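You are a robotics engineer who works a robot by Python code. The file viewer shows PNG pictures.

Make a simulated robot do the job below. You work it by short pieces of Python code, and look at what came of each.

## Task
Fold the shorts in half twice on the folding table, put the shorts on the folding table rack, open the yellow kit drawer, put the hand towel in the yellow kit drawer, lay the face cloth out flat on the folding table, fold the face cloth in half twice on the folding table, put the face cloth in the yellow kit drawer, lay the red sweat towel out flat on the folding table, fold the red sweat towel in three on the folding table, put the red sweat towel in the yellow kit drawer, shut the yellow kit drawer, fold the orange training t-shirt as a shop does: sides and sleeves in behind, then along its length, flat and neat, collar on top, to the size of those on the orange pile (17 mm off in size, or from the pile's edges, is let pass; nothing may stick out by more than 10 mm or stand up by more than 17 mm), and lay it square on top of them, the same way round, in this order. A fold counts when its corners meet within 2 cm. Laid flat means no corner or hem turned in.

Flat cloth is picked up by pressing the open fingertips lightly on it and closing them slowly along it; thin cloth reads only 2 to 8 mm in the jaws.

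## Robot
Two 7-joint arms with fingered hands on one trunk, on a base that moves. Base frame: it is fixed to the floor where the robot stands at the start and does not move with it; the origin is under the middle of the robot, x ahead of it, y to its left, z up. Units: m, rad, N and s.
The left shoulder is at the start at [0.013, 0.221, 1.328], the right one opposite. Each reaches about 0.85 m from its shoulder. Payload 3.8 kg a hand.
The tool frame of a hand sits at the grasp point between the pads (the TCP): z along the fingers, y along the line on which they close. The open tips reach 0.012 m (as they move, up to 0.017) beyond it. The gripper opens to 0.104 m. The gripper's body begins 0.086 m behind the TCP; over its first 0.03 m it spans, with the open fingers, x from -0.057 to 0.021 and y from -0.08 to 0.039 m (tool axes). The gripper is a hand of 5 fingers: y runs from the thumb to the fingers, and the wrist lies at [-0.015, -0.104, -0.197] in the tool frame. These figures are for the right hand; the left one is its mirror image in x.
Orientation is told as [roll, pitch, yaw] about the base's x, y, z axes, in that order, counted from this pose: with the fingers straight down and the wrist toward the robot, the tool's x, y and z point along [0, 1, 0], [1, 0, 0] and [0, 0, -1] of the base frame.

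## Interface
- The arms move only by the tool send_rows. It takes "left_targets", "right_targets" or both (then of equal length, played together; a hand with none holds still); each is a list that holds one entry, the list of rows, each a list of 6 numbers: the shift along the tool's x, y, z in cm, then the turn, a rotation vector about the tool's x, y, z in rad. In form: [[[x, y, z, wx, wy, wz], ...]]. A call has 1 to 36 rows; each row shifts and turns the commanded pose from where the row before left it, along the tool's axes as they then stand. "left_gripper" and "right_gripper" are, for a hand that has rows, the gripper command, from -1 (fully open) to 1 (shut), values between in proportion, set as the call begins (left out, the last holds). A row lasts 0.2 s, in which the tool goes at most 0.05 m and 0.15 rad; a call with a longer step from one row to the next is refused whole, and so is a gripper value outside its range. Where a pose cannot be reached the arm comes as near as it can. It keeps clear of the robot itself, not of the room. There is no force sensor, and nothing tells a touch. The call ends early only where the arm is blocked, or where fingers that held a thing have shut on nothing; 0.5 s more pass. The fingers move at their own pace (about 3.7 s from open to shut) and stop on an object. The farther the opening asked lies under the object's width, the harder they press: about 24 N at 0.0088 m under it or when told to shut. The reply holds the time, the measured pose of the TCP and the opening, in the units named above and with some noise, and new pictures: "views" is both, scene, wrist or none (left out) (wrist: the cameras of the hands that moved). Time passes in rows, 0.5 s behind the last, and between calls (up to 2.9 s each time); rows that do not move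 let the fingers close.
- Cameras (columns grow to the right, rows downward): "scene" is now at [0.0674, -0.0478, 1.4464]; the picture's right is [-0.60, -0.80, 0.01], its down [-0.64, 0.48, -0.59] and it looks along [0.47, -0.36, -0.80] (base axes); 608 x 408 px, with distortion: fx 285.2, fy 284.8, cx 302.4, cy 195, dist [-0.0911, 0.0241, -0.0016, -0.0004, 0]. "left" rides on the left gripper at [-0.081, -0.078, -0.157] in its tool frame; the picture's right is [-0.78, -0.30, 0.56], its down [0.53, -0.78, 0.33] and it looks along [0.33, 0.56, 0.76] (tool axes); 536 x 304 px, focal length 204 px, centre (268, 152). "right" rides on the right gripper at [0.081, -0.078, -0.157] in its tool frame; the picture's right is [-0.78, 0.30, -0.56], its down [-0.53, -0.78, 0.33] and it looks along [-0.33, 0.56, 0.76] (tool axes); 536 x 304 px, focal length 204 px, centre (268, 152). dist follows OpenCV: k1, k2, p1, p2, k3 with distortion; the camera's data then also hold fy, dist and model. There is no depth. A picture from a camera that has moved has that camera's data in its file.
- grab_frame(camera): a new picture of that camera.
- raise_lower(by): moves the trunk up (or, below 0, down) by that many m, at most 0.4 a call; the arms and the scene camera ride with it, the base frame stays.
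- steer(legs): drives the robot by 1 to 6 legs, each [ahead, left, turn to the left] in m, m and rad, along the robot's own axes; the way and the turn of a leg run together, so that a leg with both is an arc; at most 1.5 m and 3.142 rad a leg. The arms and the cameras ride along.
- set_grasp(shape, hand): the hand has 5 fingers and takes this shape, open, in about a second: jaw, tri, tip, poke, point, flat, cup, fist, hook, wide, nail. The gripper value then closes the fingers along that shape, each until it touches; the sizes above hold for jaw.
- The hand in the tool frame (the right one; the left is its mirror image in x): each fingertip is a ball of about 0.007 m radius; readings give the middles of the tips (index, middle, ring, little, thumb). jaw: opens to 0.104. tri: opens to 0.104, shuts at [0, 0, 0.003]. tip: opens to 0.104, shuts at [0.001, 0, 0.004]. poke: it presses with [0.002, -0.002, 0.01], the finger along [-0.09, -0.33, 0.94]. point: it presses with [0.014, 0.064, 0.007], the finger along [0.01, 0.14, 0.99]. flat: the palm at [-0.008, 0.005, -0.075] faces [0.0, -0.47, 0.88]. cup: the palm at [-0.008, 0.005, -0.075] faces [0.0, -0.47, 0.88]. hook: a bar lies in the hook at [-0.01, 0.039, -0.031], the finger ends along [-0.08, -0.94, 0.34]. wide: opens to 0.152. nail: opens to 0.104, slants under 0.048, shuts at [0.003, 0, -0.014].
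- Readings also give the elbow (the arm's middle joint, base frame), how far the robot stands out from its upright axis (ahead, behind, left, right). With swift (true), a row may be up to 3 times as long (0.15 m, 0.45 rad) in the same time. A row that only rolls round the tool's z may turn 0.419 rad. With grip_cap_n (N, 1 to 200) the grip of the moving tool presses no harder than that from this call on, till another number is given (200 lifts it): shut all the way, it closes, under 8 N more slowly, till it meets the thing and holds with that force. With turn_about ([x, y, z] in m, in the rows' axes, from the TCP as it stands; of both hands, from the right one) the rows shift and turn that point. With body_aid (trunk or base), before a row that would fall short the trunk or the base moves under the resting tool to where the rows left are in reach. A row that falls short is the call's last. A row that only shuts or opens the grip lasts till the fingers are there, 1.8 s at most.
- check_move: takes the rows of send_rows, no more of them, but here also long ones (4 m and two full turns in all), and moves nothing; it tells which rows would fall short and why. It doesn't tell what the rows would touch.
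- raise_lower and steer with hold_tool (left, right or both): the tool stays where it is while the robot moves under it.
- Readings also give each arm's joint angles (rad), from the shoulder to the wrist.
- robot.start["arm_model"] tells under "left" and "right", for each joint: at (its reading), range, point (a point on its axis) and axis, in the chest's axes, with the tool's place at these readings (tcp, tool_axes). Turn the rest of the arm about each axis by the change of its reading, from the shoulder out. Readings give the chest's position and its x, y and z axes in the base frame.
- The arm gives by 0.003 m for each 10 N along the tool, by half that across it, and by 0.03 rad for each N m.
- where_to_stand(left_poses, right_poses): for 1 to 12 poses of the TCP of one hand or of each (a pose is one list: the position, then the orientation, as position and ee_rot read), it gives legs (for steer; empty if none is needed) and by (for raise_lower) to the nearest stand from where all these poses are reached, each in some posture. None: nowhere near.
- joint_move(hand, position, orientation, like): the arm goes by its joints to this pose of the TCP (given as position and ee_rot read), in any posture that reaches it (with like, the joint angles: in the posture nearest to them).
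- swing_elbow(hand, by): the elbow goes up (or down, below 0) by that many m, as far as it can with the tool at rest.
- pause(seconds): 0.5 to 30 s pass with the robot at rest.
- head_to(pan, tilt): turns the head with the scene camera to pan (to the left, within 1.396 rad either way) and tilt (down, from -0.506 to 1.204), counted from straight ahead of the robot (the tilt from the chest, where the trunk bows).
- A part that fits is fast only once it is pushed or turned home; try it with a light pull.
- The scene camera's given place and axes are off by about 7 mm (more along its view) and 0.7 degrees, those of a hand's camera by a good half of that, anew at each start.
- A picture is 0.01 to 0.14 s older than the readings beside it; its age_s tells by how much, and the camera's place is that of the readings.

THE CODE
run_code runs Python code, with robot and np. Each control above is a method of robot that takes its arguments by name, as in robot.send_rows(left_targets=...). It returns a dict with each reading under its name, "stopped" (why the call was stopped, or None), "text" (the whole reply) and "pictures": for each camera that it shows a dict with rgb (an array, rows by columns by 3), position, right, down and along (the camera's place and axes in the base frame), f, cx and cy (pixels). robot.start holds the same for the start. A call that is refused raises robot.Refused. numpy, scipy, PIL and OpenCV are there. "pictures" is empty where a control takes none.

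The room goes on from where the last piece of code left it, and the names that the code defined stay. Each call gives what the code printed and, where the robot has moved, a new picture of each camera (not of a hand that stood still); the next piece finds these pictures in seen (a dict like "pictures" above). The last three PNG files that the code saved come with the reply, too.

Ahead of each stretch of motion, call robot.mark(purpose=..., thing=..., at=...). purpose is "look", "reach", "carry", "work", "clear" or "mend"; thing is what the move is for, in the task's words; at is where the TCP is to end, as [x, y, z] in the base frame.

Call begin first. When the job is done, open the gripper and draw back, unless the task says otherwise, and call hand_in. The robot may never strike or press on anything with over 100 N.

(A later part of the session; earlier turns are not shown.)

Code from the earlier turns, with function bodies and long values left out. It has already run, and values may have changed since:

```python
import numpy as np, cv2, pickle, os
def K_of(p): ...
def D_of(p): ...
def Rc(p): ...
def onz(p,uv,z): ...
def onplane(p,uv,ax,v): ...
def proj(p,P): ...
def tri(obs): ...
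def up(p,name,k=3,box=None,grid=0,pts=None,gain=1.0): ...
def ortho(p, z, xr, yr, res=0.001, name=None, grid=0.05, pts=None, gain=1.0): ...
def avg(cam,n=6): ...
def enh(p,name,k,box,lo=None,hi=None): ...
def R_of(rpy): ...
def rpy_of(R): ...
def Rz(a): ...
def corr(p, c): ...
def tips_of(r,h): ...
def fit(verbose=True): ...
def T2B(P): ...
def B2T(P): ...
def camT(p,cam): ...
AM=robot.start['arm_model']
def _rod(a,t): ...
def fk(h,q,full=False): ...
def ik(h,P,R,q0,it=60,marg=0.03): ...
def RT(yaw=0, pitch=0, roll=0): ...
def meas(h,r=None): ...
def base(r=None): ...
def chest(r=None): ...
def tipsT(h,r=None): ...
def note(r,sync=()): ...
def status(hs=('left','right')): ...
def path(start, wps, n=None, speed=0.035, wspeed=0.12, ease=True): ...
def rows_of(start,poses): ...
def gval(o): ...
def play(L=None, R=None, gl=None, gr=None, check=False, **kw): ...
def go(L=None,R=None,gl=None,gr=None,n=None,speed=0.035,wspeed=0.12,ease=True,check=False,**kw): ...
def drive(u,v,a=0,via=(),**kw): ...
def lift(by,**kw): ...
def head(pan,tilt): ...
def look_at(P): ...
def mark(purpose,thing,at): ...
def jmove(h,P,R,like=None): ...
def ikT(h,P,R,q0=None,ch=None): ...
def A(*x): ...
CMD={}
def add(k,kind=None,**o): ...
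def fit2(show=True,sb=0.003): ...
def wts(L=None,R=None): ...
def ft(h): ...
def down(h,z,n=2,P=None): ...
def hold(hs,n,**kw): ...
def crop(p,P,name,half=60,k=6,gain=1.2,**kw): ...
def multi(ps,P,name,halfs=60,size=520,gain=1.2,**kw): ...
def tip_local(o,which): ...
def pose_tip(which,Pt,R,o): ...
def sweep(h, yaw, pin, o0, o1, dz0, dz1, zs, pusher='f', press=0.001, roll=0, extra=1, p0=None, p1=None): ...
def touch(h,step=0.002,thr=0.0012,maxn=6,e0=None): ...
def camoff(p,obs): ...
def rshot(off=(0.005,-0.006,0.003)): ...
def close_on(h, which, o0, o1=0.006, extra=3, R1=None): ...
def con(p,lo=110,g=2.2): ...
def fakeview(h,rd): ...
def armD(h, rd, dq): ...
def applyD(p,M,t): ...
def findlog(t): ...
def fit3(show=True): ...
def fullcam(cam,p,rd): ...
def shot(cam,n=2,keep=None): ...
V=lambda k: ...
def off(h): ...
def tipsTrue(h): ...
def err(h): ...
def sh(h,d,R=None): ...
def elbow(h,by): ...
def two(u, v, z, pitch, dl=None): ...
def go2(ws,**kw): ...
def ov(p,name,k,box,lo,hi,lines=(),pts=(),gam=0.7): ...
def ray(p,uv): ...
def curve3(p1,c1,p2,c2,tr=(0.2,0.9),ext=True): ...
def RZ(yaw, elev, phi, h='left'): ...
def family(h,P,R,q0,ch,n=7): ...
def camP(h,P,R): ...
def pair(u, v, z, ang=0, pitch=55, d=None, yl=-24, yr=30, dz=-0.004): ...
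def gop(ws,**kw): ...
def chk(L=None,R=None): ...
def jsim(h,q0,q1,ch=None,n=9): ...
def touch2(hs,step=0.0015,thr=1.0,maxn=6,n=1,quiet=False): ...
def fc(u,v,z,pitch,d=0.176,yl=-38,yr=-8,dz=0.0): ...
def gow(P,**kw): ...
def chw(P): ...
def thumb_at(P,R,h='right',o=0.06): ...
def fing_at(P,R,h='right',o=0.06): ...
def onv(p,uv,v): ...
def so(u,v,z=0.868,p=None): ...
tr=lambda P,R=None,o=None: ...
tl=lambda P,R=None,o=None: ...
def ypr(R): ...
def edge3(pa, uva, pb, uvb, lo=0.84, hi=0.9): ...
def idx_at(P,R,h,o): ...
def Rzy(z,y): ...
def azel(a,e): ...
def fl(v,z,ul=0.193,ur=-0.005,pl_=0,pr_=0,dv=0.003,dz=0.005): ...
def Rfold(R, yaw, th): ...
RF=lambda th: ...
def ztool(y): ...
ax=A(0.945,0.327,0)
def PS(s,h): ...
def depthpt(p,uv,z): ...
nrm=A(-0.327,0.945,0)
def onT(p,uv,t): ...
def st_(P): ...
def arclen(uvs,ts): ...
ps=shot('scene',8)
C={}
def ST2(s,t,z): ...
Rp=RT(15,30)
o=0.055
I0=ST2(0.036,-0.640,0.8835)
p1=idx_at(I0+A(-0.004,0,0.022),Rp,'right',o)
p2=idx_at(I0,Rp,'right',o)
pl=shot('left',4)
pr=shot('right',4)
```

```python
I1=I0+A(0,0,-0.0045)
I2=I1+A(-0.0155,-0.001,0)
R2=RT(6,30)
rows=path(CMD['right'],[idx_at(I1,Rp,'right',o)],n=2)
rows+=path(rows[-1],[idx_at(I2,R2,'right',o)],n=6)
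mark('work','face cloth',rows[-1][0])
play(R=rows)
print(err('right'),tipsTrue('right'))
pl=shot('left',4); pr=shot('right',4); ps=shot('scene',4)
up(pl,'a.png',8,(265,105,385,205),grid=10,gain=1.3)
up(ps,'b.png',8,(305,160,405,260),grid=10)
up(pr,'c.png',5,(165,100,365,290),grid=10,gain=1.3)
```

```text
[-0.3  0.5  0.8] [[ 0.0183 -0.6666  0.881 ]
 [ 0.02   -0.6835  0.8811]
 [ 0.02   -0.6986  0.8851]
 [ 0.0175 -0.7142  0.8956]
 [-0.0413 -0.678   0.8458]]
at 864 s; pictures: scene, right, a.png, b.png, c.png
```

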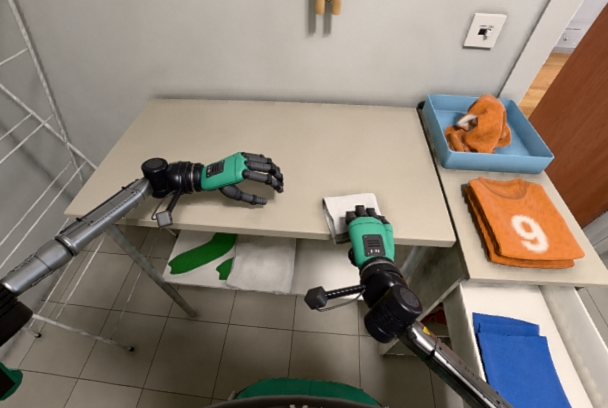

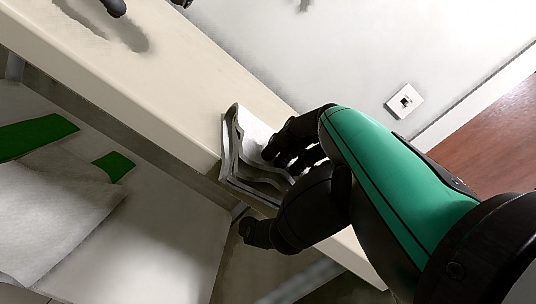

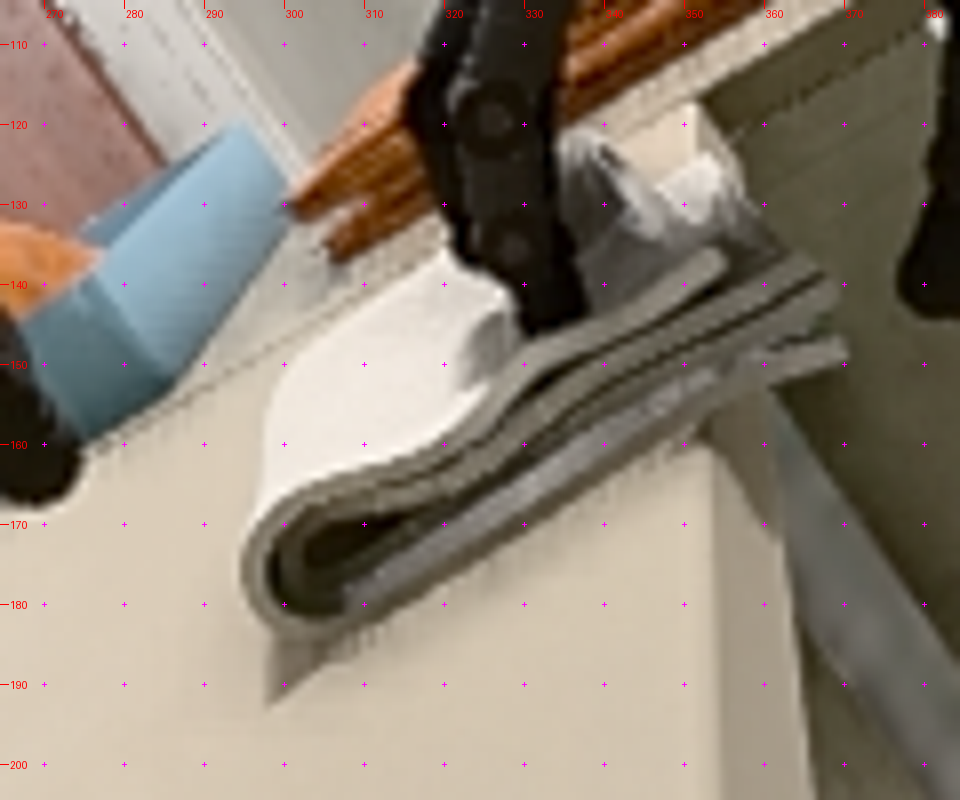

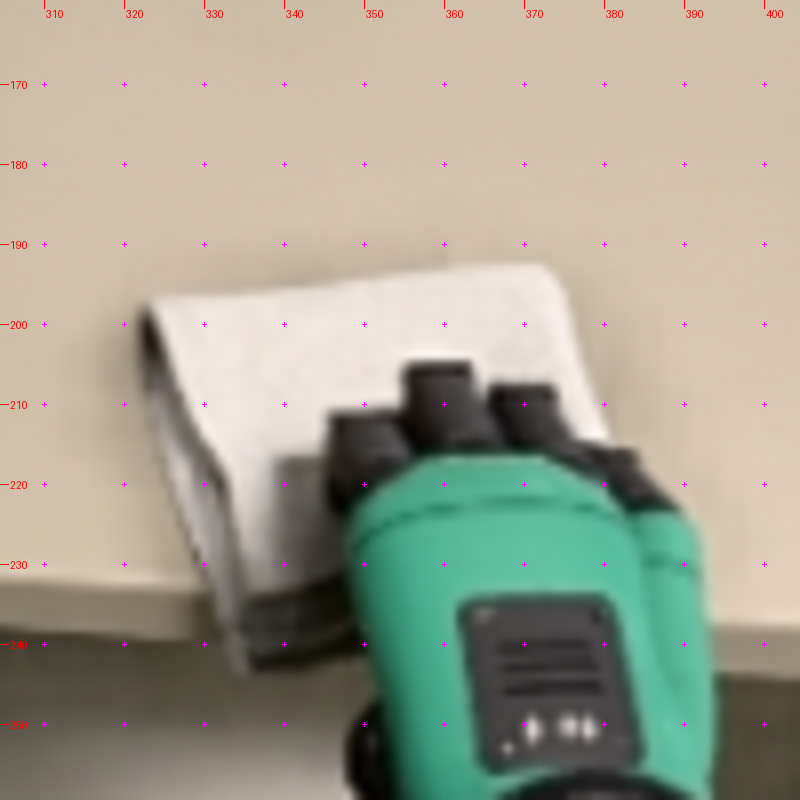

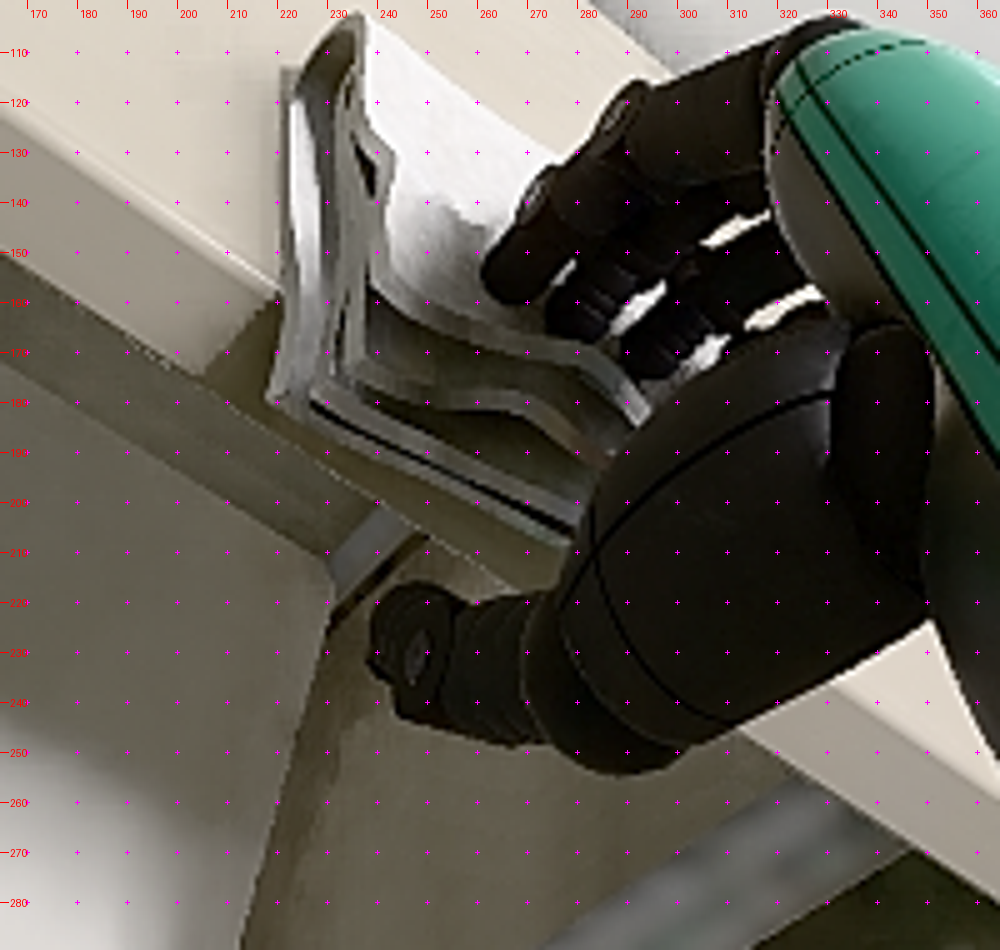

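```python
C={}
for name,uv in (('top',[(ps,(335.3,234.5)),(pr,(239,155.5)),(pl,(354.5,136.5))]),('second',[(pr,(236,170)),(pl,(365.5,137))]),('third',[(pr,(229,175)),(pl,(368.5,140.5))]),('bottom',[(ps,(334,243)),(pr,(218.5,178.5)),(pl,(370,148))])):
    P,e=tri(uv); C[name]=P; print(name,P,e)
print('bottom edge',[onz(pr,uv,0.861) for uv in ((235,187),(255,197),(275,207))])
print('third edge',[onz(pr,uv,0.867) for uv in ((240,183),(260,193),(280,202))])
for z in (0.882,0.888,0.894): print('top edge',z,[onz(pr,uv,z) for uv in ((250,164),(260,167.5),(275,170),(285,175))])
for z in (0.875,0.88,0.886): print('second edge',z,[onz(pr,uv,z) for uv in ((245,177),(255,179.5),(268,180),(280,187))])
print([onv(pl,uv,v) for uv,v in (((347,133),-0.675),((347,133),-0.69),((337,120.5),-0.73),((354,123),-0.745))])
```

```text
top [-0.0165 -0.6402  0.8814] [array([0. , 0.4]), array([ 0.7, -1. ]), array([0.1, 0.3])]
second [-0.0273 -0.6439  0.8735] [array([-0.7,  0.7]), array([-0.5, -0.3])]
third [-0.0284 -0.6422  0.8673] [array([-0.4,  0.3]), array([-0.2, -0.1])]
bottom [-0.024  -0.6389  0.8577] [array([-0.3,  1. ]), array([ 1.3, -0.8]), array([-0.9,  0.3])]
bottom edge [array([-0.0277, -0.6525,  0.861 ]), array([-0.0239, -0.6724,  0.861 ]), array([-0.0196, -0.6944,  0.861 ])]
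third edge [array([-0.028 , -0.6533,  0.867 ]), array([-0.0237, -0.6731,  0.867 ]), array([-0.0177, -0.6951,  0.867 ])]
top edge 0.882 [array([-0.0205, -0.6507,  0.882 ]), array([-0.0153, -0.6603,  0.882 ]), array([-0.002 , -0.6764,  0.882 ]), array([ 0.0022, -0.6886,  0.882 ])]
top edge 0.888 [array([-0.0316, -0.6479,  0.888 ]), array([-0.0269, -0.6568,  0.888 ]), array([-0.0146, -0.6715,  0.888 ]), array([-0.0108, -0.6828,  0.888 ])]
top edge 0.894 [array([-0.0428, -0.6452,  0.894 ]), array([-0.0385, -0.6533,  0.894 ]), array([-0.0273, -0.6667,  0.894 ]), array([-0.0238, -0.677 ,  0.894 ])]
second edge 0.875 [array([-0.0293, -0.6525,  0.875 ]), array([-0.0239, -0.6616,  0.875 ]), array([-0.0121, -0.6745,  0.875 ]), array([-0.0098, -0.6883,  0.875 ])]
second edge 0.88 [array([-0.0373, -0.6503,  0.88  ]), array([-0.0322, -0.6588,  0.88  ]), array([-0.0211, -0.6709,  0.88  ]), array([-0.019 , -0.6839,  0.88  ])]
second edge 0.886 [array([-0.0469, -0.6476,  0.886 ]), array([-0.0422, -0.6555,  0.886 ]), array([-0.032 , -0.6666,  0.886 ]), array([-0.03  , -0.6786,  0.886 ])]
[array([-0.0053, -0.675 ,  0.8827]), array([-0.0028, -0.69  ,  0.879 ]), array([ 0.006 , -0.73  ,  0.8983]), array([-0.0136, -0.745 ,  0.8751])]
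at 864 s; pictures: none, as the robot has not moved
```

```python
I3=I2+A(-0.007,0,0)
rows=path(CMD['right'],[idx_at(I3,R2,'right',o)],n=3)
mark('work','face cloth',rows[-1][0])
play(R=rows)
wps=[thumb_at(A(-0.047,-0.675,0.8475),RT(7,38),'right',o),thumb_at(A(-0.034,-0.670,0.841),RT(8,49),'right',o),thumb_at(A(-0.015,-0.665,0.842),RT(8,61),'right',o),thumb_at(A(-0.0097,-0.6645,0.849),RT(8,64),'right',o)]
print(chk(R=wps))
mark('reach','face cloth',wps[-1][0])
go(R=wps,speed=0.012,wspeed=0.08)
print(err('right'),tipsTrue('right')); status(['right'])
pl=shot('left',4); pr=shot('right',4); ps=shot('scene',4)
up(pl,'a.png',8,(275,95,395,195),grid=10,gain=1.3)
up(pr,'c.png',5,(165,100,365,290),grid=10,gain=1.3)
```

```text
every row is in reach
True
[-0.3  0.4  0.4] [[ 0.0208 -0.6538  0.9116]
 [ 0.0221 -0.669   0.9108]
 [ 0.0211 -0.6862  0.9144]
 [ 0.014  -0.7025  0.9209]
 [-0.0093 -0.6637  0.8488]]
t 867.5 base [-0.4351 -0.6093  0.0045] chest [-0.4512 -0.6118  1.2425] trunk [-0.314, 0.142] out [0.54, 0.34, 0.48, 0.41]
  right [ 0.0015 -0.6634  0.8801] err [-0.2547  0.4236  0.3887] mm [-0.003 -0.005 -0.004] open 0.0544 q [-0.07, 0.469, -0.838, 1.792, -1.843, -0.838, 2.059] elb [-0.4247 -0.9454  0.9701]
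at 868 s; pictures: scene, right, a.png, c.png
```

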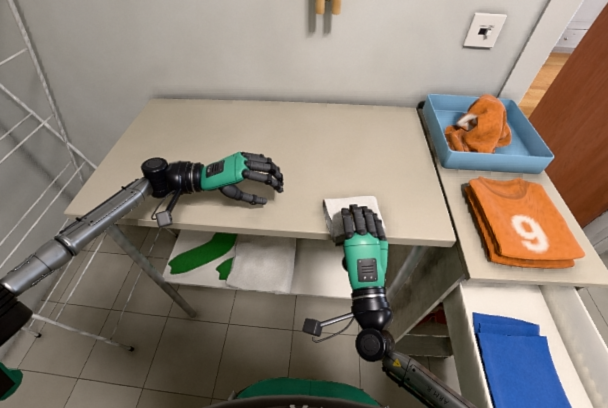

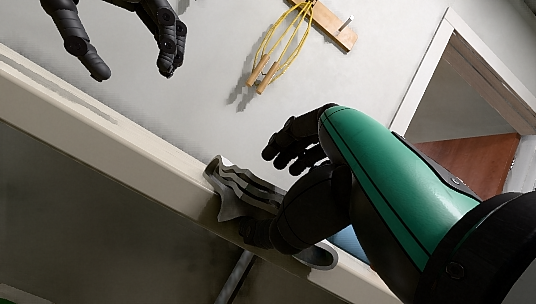

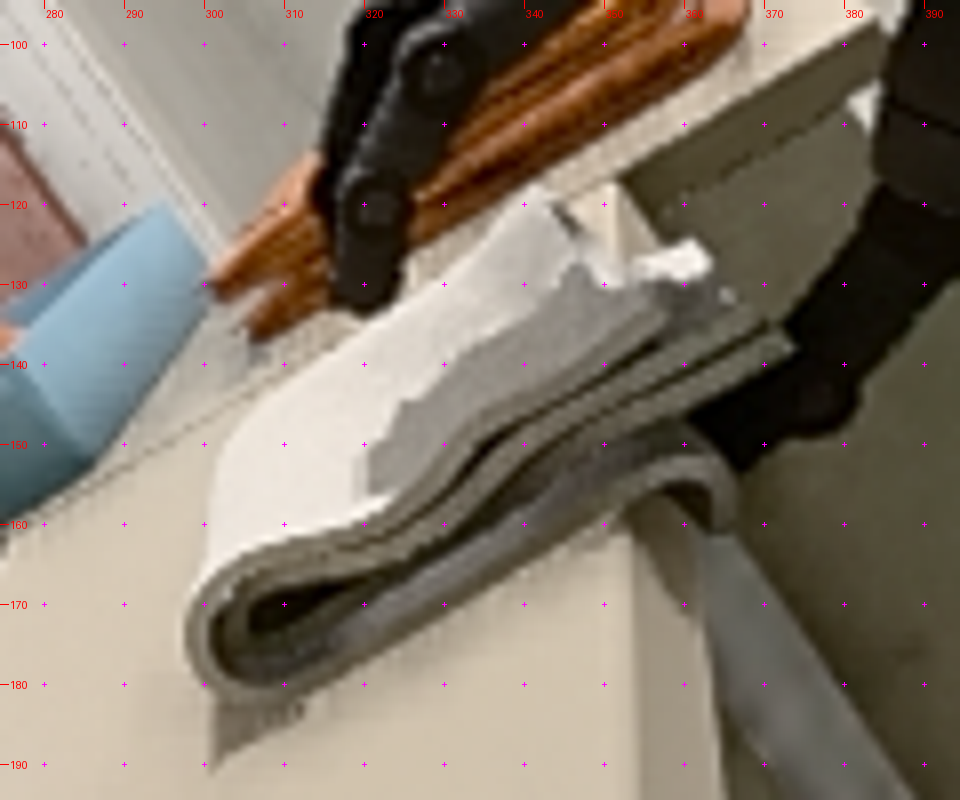

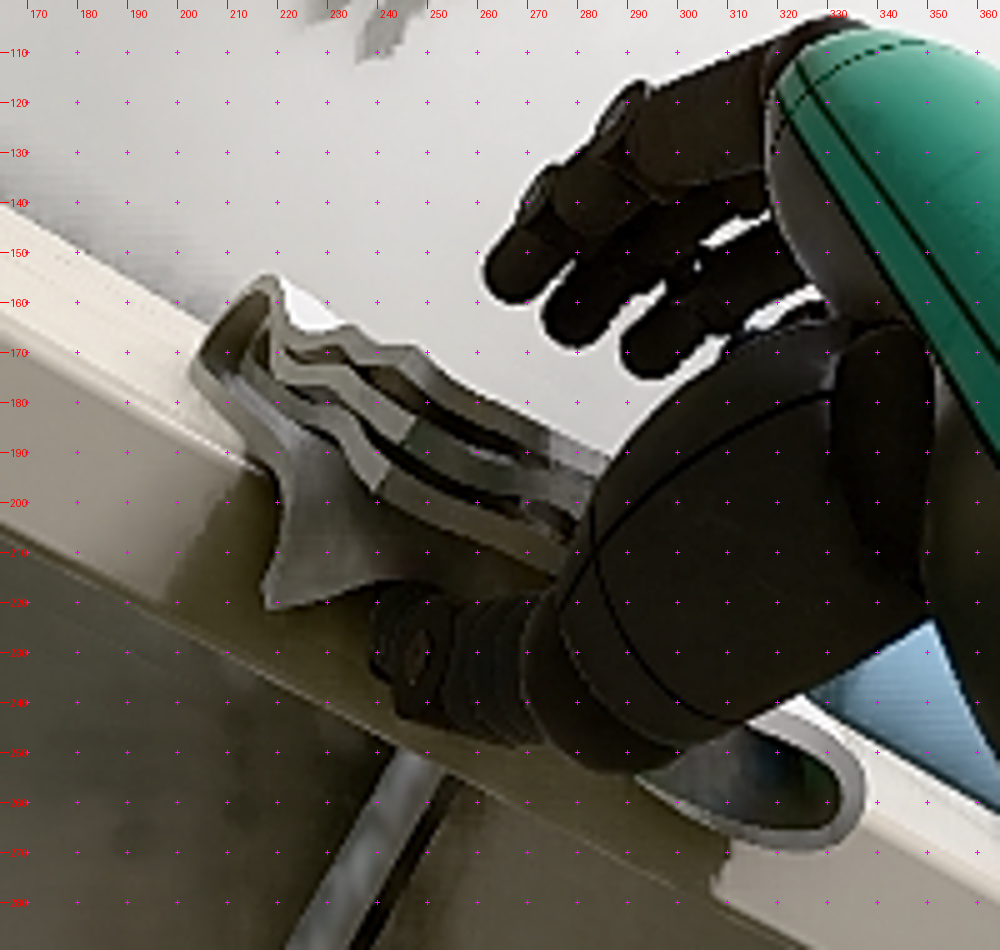

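```python
wps=[thumb_at(A(-0.026,-0.665,0.842),RT(8,66),'right',o),thumb_at(A(-0.036,-0.665,0.824),RT(8,68),'right',o)]
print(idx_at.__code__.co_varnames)
o2=0.072
wps=[thumb_at(A(-0.026,-0.665,0.843),RT(8,66),'right',0.064),thumb_at(A(-0.036,-0.665,0.824),RT(8,68),'right',o2)]
mark('mend','face cloth',wps[-1][0])
go(R=wps,gr=gval(o2),n=7)
print(err('right'),tipsTrue('right')); status(['right'])
pl=shot('left',4); pr=shot('right',4); ps=shot('scene',4)
up(pl,'a.png',8,(275,95,395,195),grid=10,gain=1.3)
up(pr,'c.png',5,(165,100,365,290),grid=10,gain=1.3)
```

```text
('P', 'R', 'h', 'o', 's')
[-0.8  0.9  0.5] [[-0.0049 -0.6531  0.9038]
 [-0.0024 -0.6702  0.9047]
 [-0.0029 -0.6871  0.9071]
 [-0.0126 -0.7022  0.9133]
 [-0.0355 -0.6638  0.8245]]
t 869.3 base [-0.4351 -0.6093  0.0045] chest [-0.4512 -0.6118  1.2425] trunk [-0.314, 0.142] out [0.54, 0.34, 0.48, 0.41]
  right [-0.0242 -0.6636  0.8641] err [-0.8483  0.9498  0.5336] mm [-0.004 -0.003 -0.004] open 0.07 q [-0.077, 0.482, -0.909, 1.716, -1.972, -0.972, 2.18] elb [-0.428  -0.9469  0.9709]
at 869 s; pictures: scene, right, a.png, c.png
```

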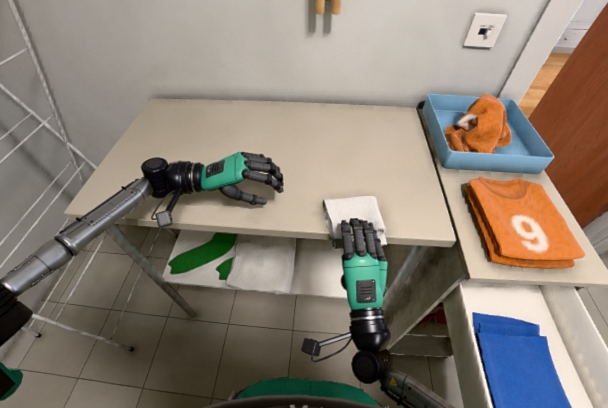

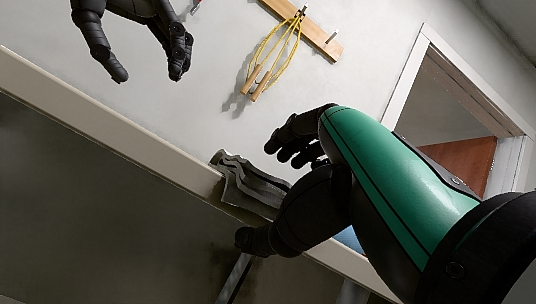

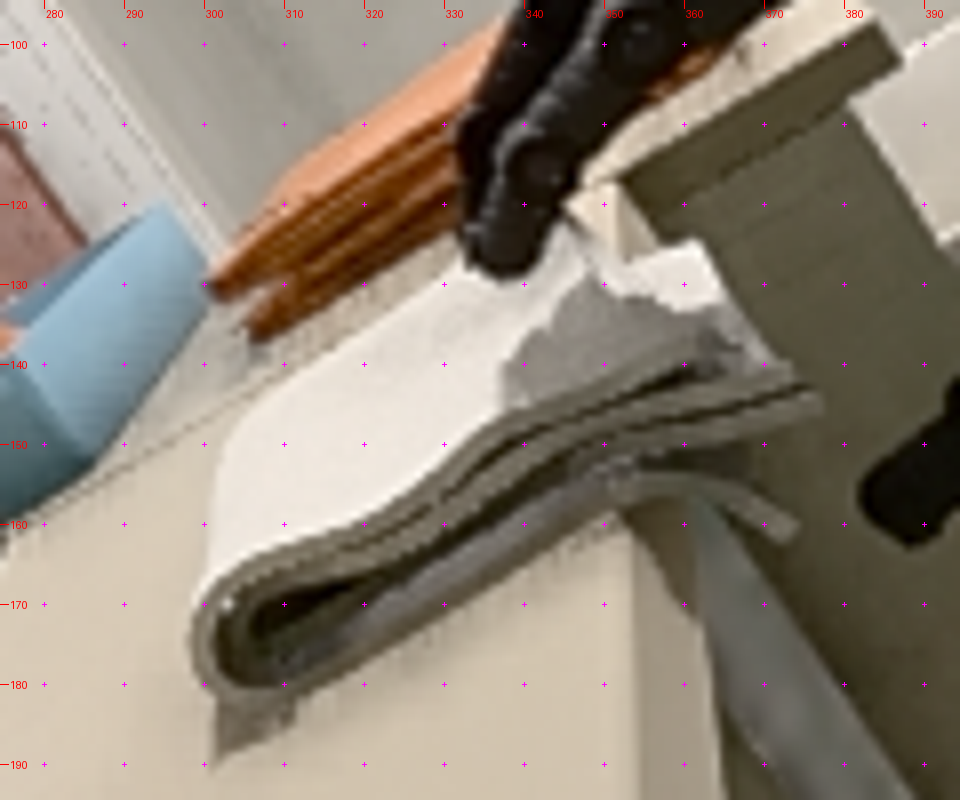

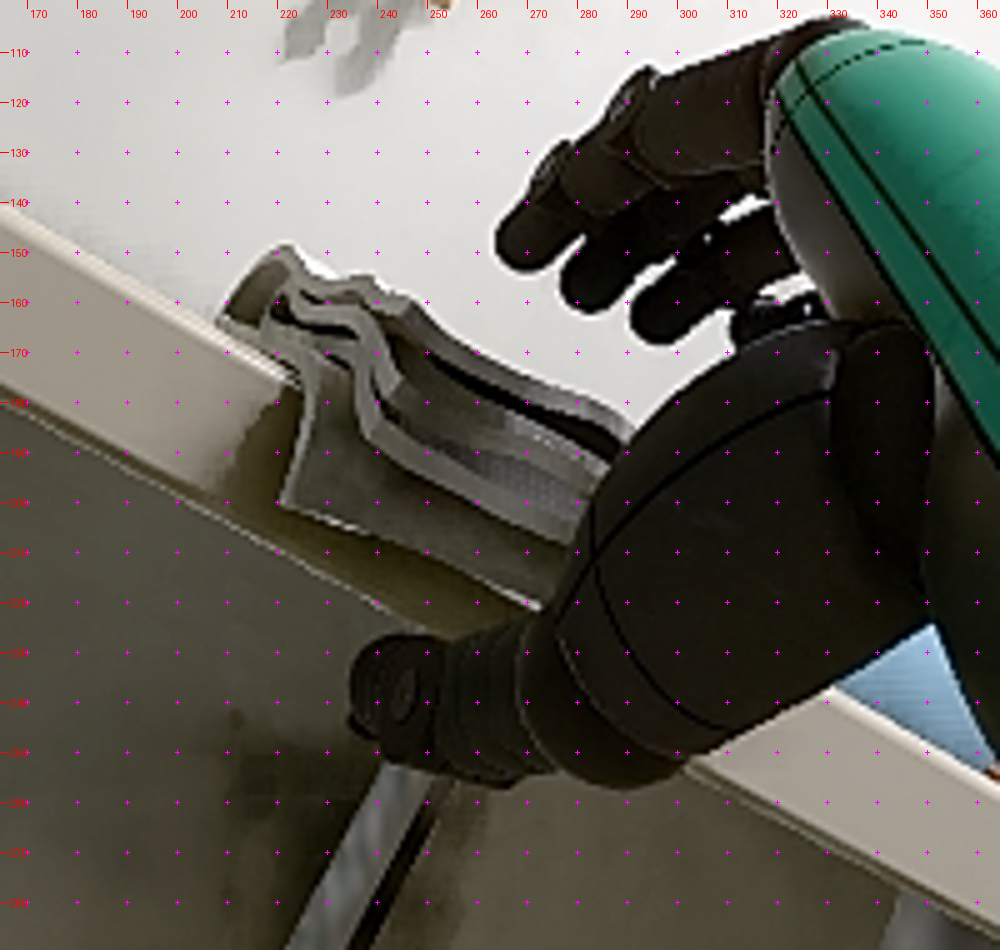

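```python
wps=[thumb_at(A(-0.018,-0.665,0.8225),RT(8,71),'right',o2),thumb_at(A(-0.0092,-0.665,0.826),RT(8,73),'right',o2),thumb_at(A(-0.0092,-0.665,0.842),RT(8,73),'right',o2)]
if chk(R=wps):
    mark('reach','face cloth',wps[-1][0])
    go(R=wps,speed=0.006,wspeed=0.08)
    print(err('right'),tipsTrue('right')); status(['right'])
    pl=shot('left',4); pr=shot('right',4); ps=shot('scene',4)
    up(pl,'a.png',8,(285,95,405,195),grid=10,gain=1.3)
    up(pr,'c.png',5,(165,100,365,290),grid=10,gain=1.3)
```

```text
every row is in reach
[-0.8  0.1  0.4] [[ 0.0149 -0.6549  0.9245]
 [ 0.0172 -0.672   0.9254]
 [ 0.0166 -0.6889  0.9274]
 [ 0.0064 -0.7041  0.9326]
 [-0.0088 -0.6644  0.8427]]
t 871.4 base [-0.4351 -0.6093  0.0045] chest [-0.4512 -0.6118  1.2425] trunk [-0.314, 0.142] out [0.54, 0.34, 0.48, 0.41]
  right [-0.0011 -0.6648  0.8832] err [-0.7959  0.1242  0.3701] mm [-0.001 -0.002 -0.005] open 0.07 q [-0.005, 0.469, -0.915, 1.667, -2.016, -1.005, 2.239] elb [-0.4094 -0.9439  0.969 ]
at 871 s; pictures: scene, right, a.png, c.png
```

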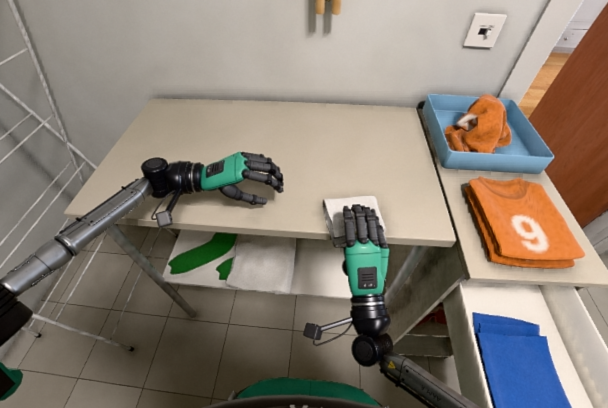

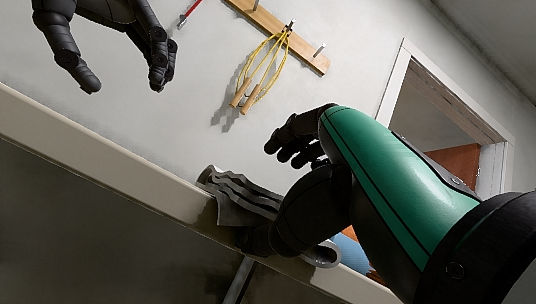

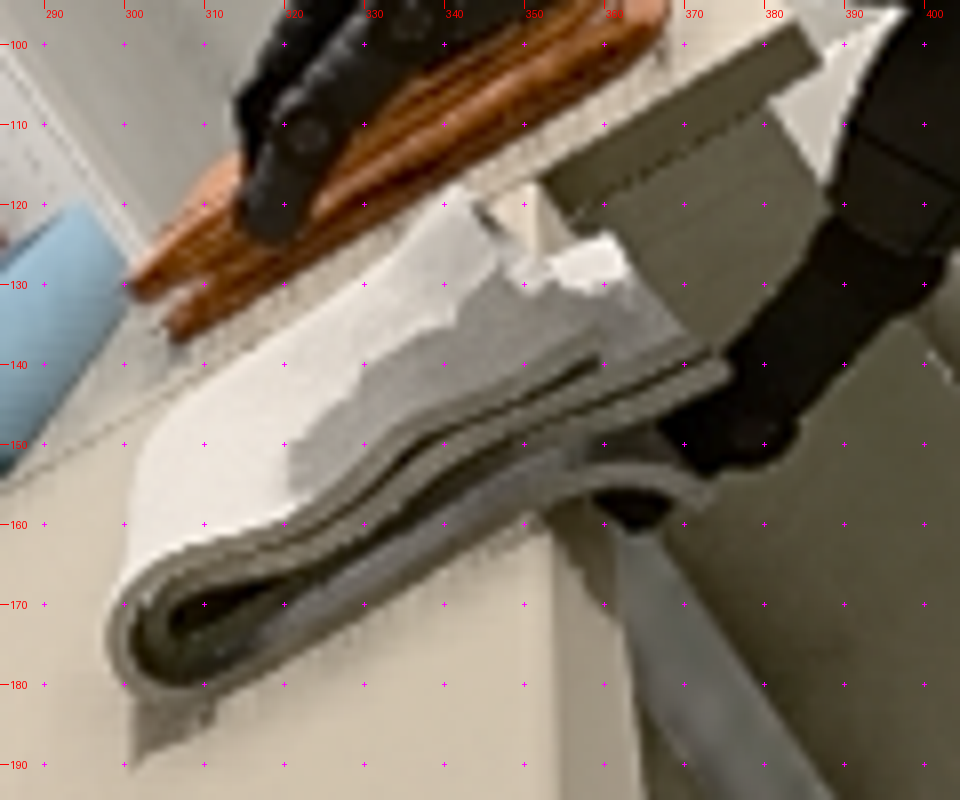

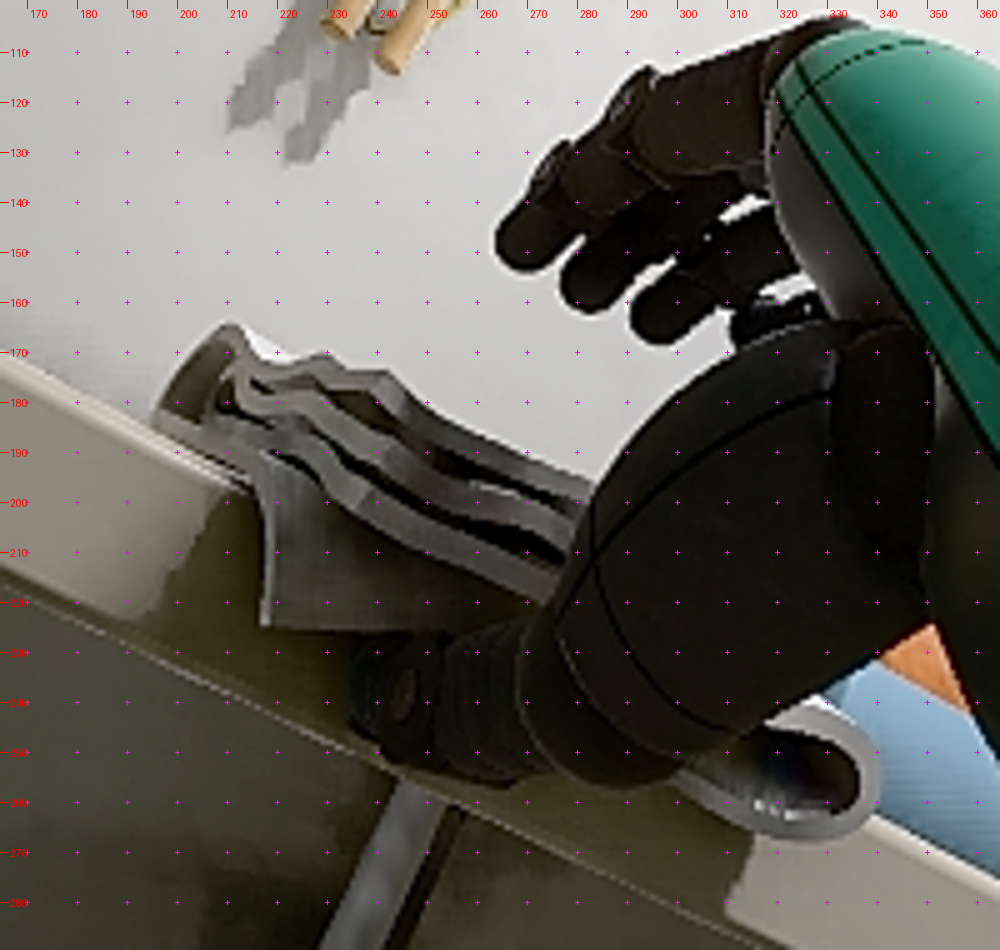

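```python
rows=[]
oo=np.clip(0.07-0.0056*np.arange(1,15)+0.003,0.0,0.07)
for k,ok_ in enumerate(oo):
    fr=min(1,(k+1)/7); f2=(k+1)/len(oo)
    rows.append(thumb_at(A(-0.0095-0.0015*np.sin(np.pi*fr),-0.665,0.842+0.0115*fr),RT(8,73-6*f2),'right',ok_))
rows+=[rows[-1]]
mark('reach','face cloth',rows[-1][0])
play(R=rows,gr=1.0)
print(err('right'),tipsTrue('right')); status(['right'])
pl=shot('left',4); pr=shot('right',4); ps=shot('scene',4)
up(pl,'a.png',8,(285,95,405,195),grid=10,gain=1.3)
up(pr,'c.png',5,(165,100,365,290),grid=10,gain=1.3)
```

```text
[-0.2  0.8  4.5] [[-0.0008 -0.6575  0.8747]
 [ 0.0015 -0.6735  0.876 ]
 [-0.0009 -0.6906  0.874 ]
 [ 0.0015 -0.707   0.9108]
 [-0.0098 -0.6641  0.8563]]
t 874.9 base [-0.4351 -0.6094  0.0045] chest [-0.4519 -0.6114  1.2425] trunk [-0.314, 0.142] out [0.54, 0.34, 0.48, 0.41]
  right [-0.0102 -0.6655  0.8643] err [-0.1564  0.7997  4.5318] mm [ 0.001 -0.011 -0.004] open 0.004 q [-0.047, 0.475, -0.901, 1.7, -1.944, -0.948, 2.18] elb [-0.4198 -0.9461  0.9699]
at 875 s; pictures: scene, right, a.png, c.png
```

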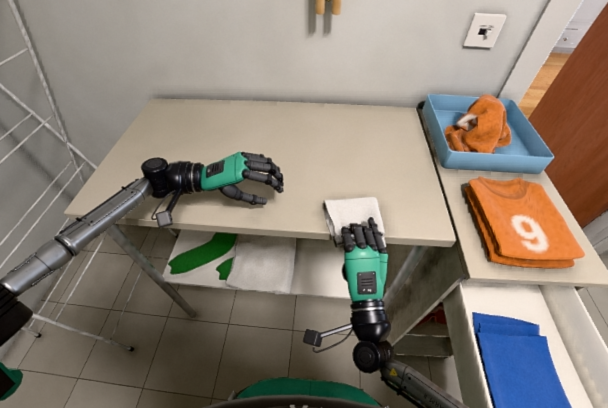

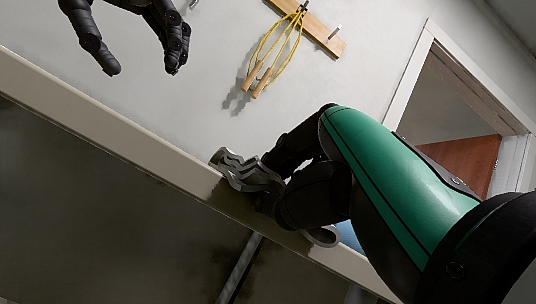

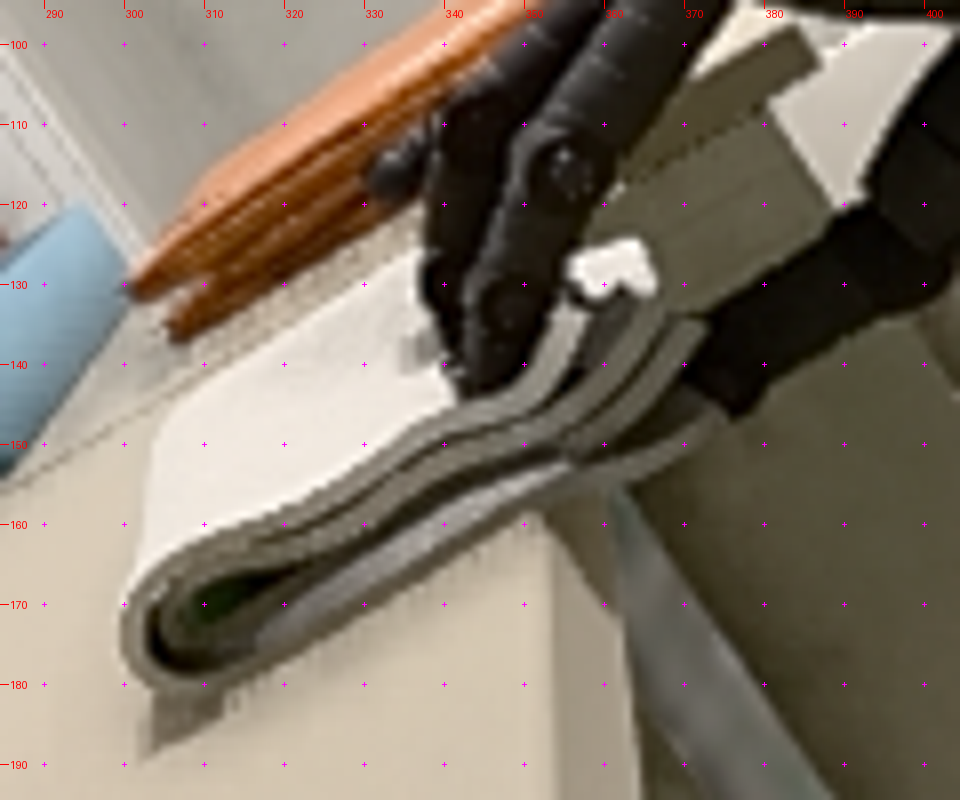

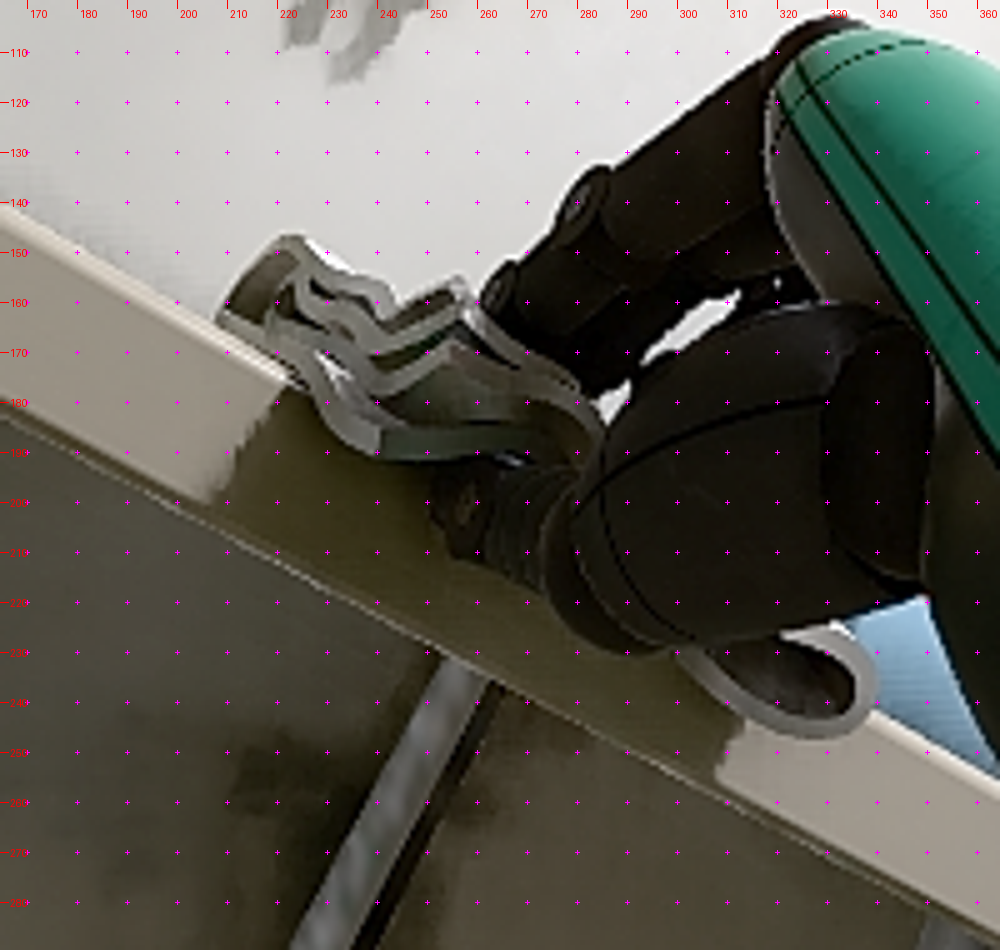

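```python
Pn,Rn=CMD['right']
wps=[(Pn+A(-0.001,0,0.02),RT(8,68)),(Pn+A(0.0,-0.005,0.07),RT(7,68)),(Pn+A(-0.02,-0.03,0.13),RT(5,66))]
if chk(R=wps):
    mark('carry','face cloth',A(-0.16,-1.05,0.75))
    go(R=wps,speed=0.02)
    status(['right'])
    pl=shot('left',4); pr=shot('right',4); ps=shot('scene',4)
    up(pl,'a.png',5,(215,10,395,170),grid=10,gain=1.3)
    up(pr,'c.png',4,(125,100,365,300),grid=10,gain=1.3)
print(AM['right']['range']); print(AM['right']['point'], AM['right']['at'], chest())
```

```text
every row is in reach
t 877.3 base [-0.4351 -0.6093  0.0045] chest [-0.4513 -0.6115  1.2431] trunk [-0.314, 0.142] out [0.54, 0.34, 0.48, 0.44]
  right [-0.0314 -0.6952  0.9909] err [-1.3096  1.0577  1.1318] mm [-0.001 -0.007 -0.006] open 0.0016 q [-0.255, 0.583, -0.709, 2.229, -1.662, -0.812, 1.749] elb [-0.467  -0.9777  0.9921]
[[-1.15192, 2.96706], [-0.40143, 2.56563], [-2.56563, 2.56563], [0.03491, 2.51327], [-2.86234, 2.86234], [-2.00713, 2.00713], [-3.00197, 3.00197]]
[[0.0398, -0.1519, 0.0003], [0.0398, -0.2209, 0.0003], [0.0377, -0.283, -0.0615], [0.0593, -0.4376, -0.1968], [0.155, -0.4566, -0.1481], [0.3333, -0.4479, -0.0144], [0.3665, -0.4479, -0.0583]] [-0.03368, 0.78679, 0.49009, 2.05949, 0.89692, -1.56591, 0.04346] (array([-0.4513, -0.6115,  1.2431]), array([[ 0.9985, -0.0026,  0.0547],
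       [ 0.0026,  1.    ,  0.0003],
       [-0.0547, -0.0001,  0.9985]]))
at 879 s; pictures: scene, right, a.png, c.png
```

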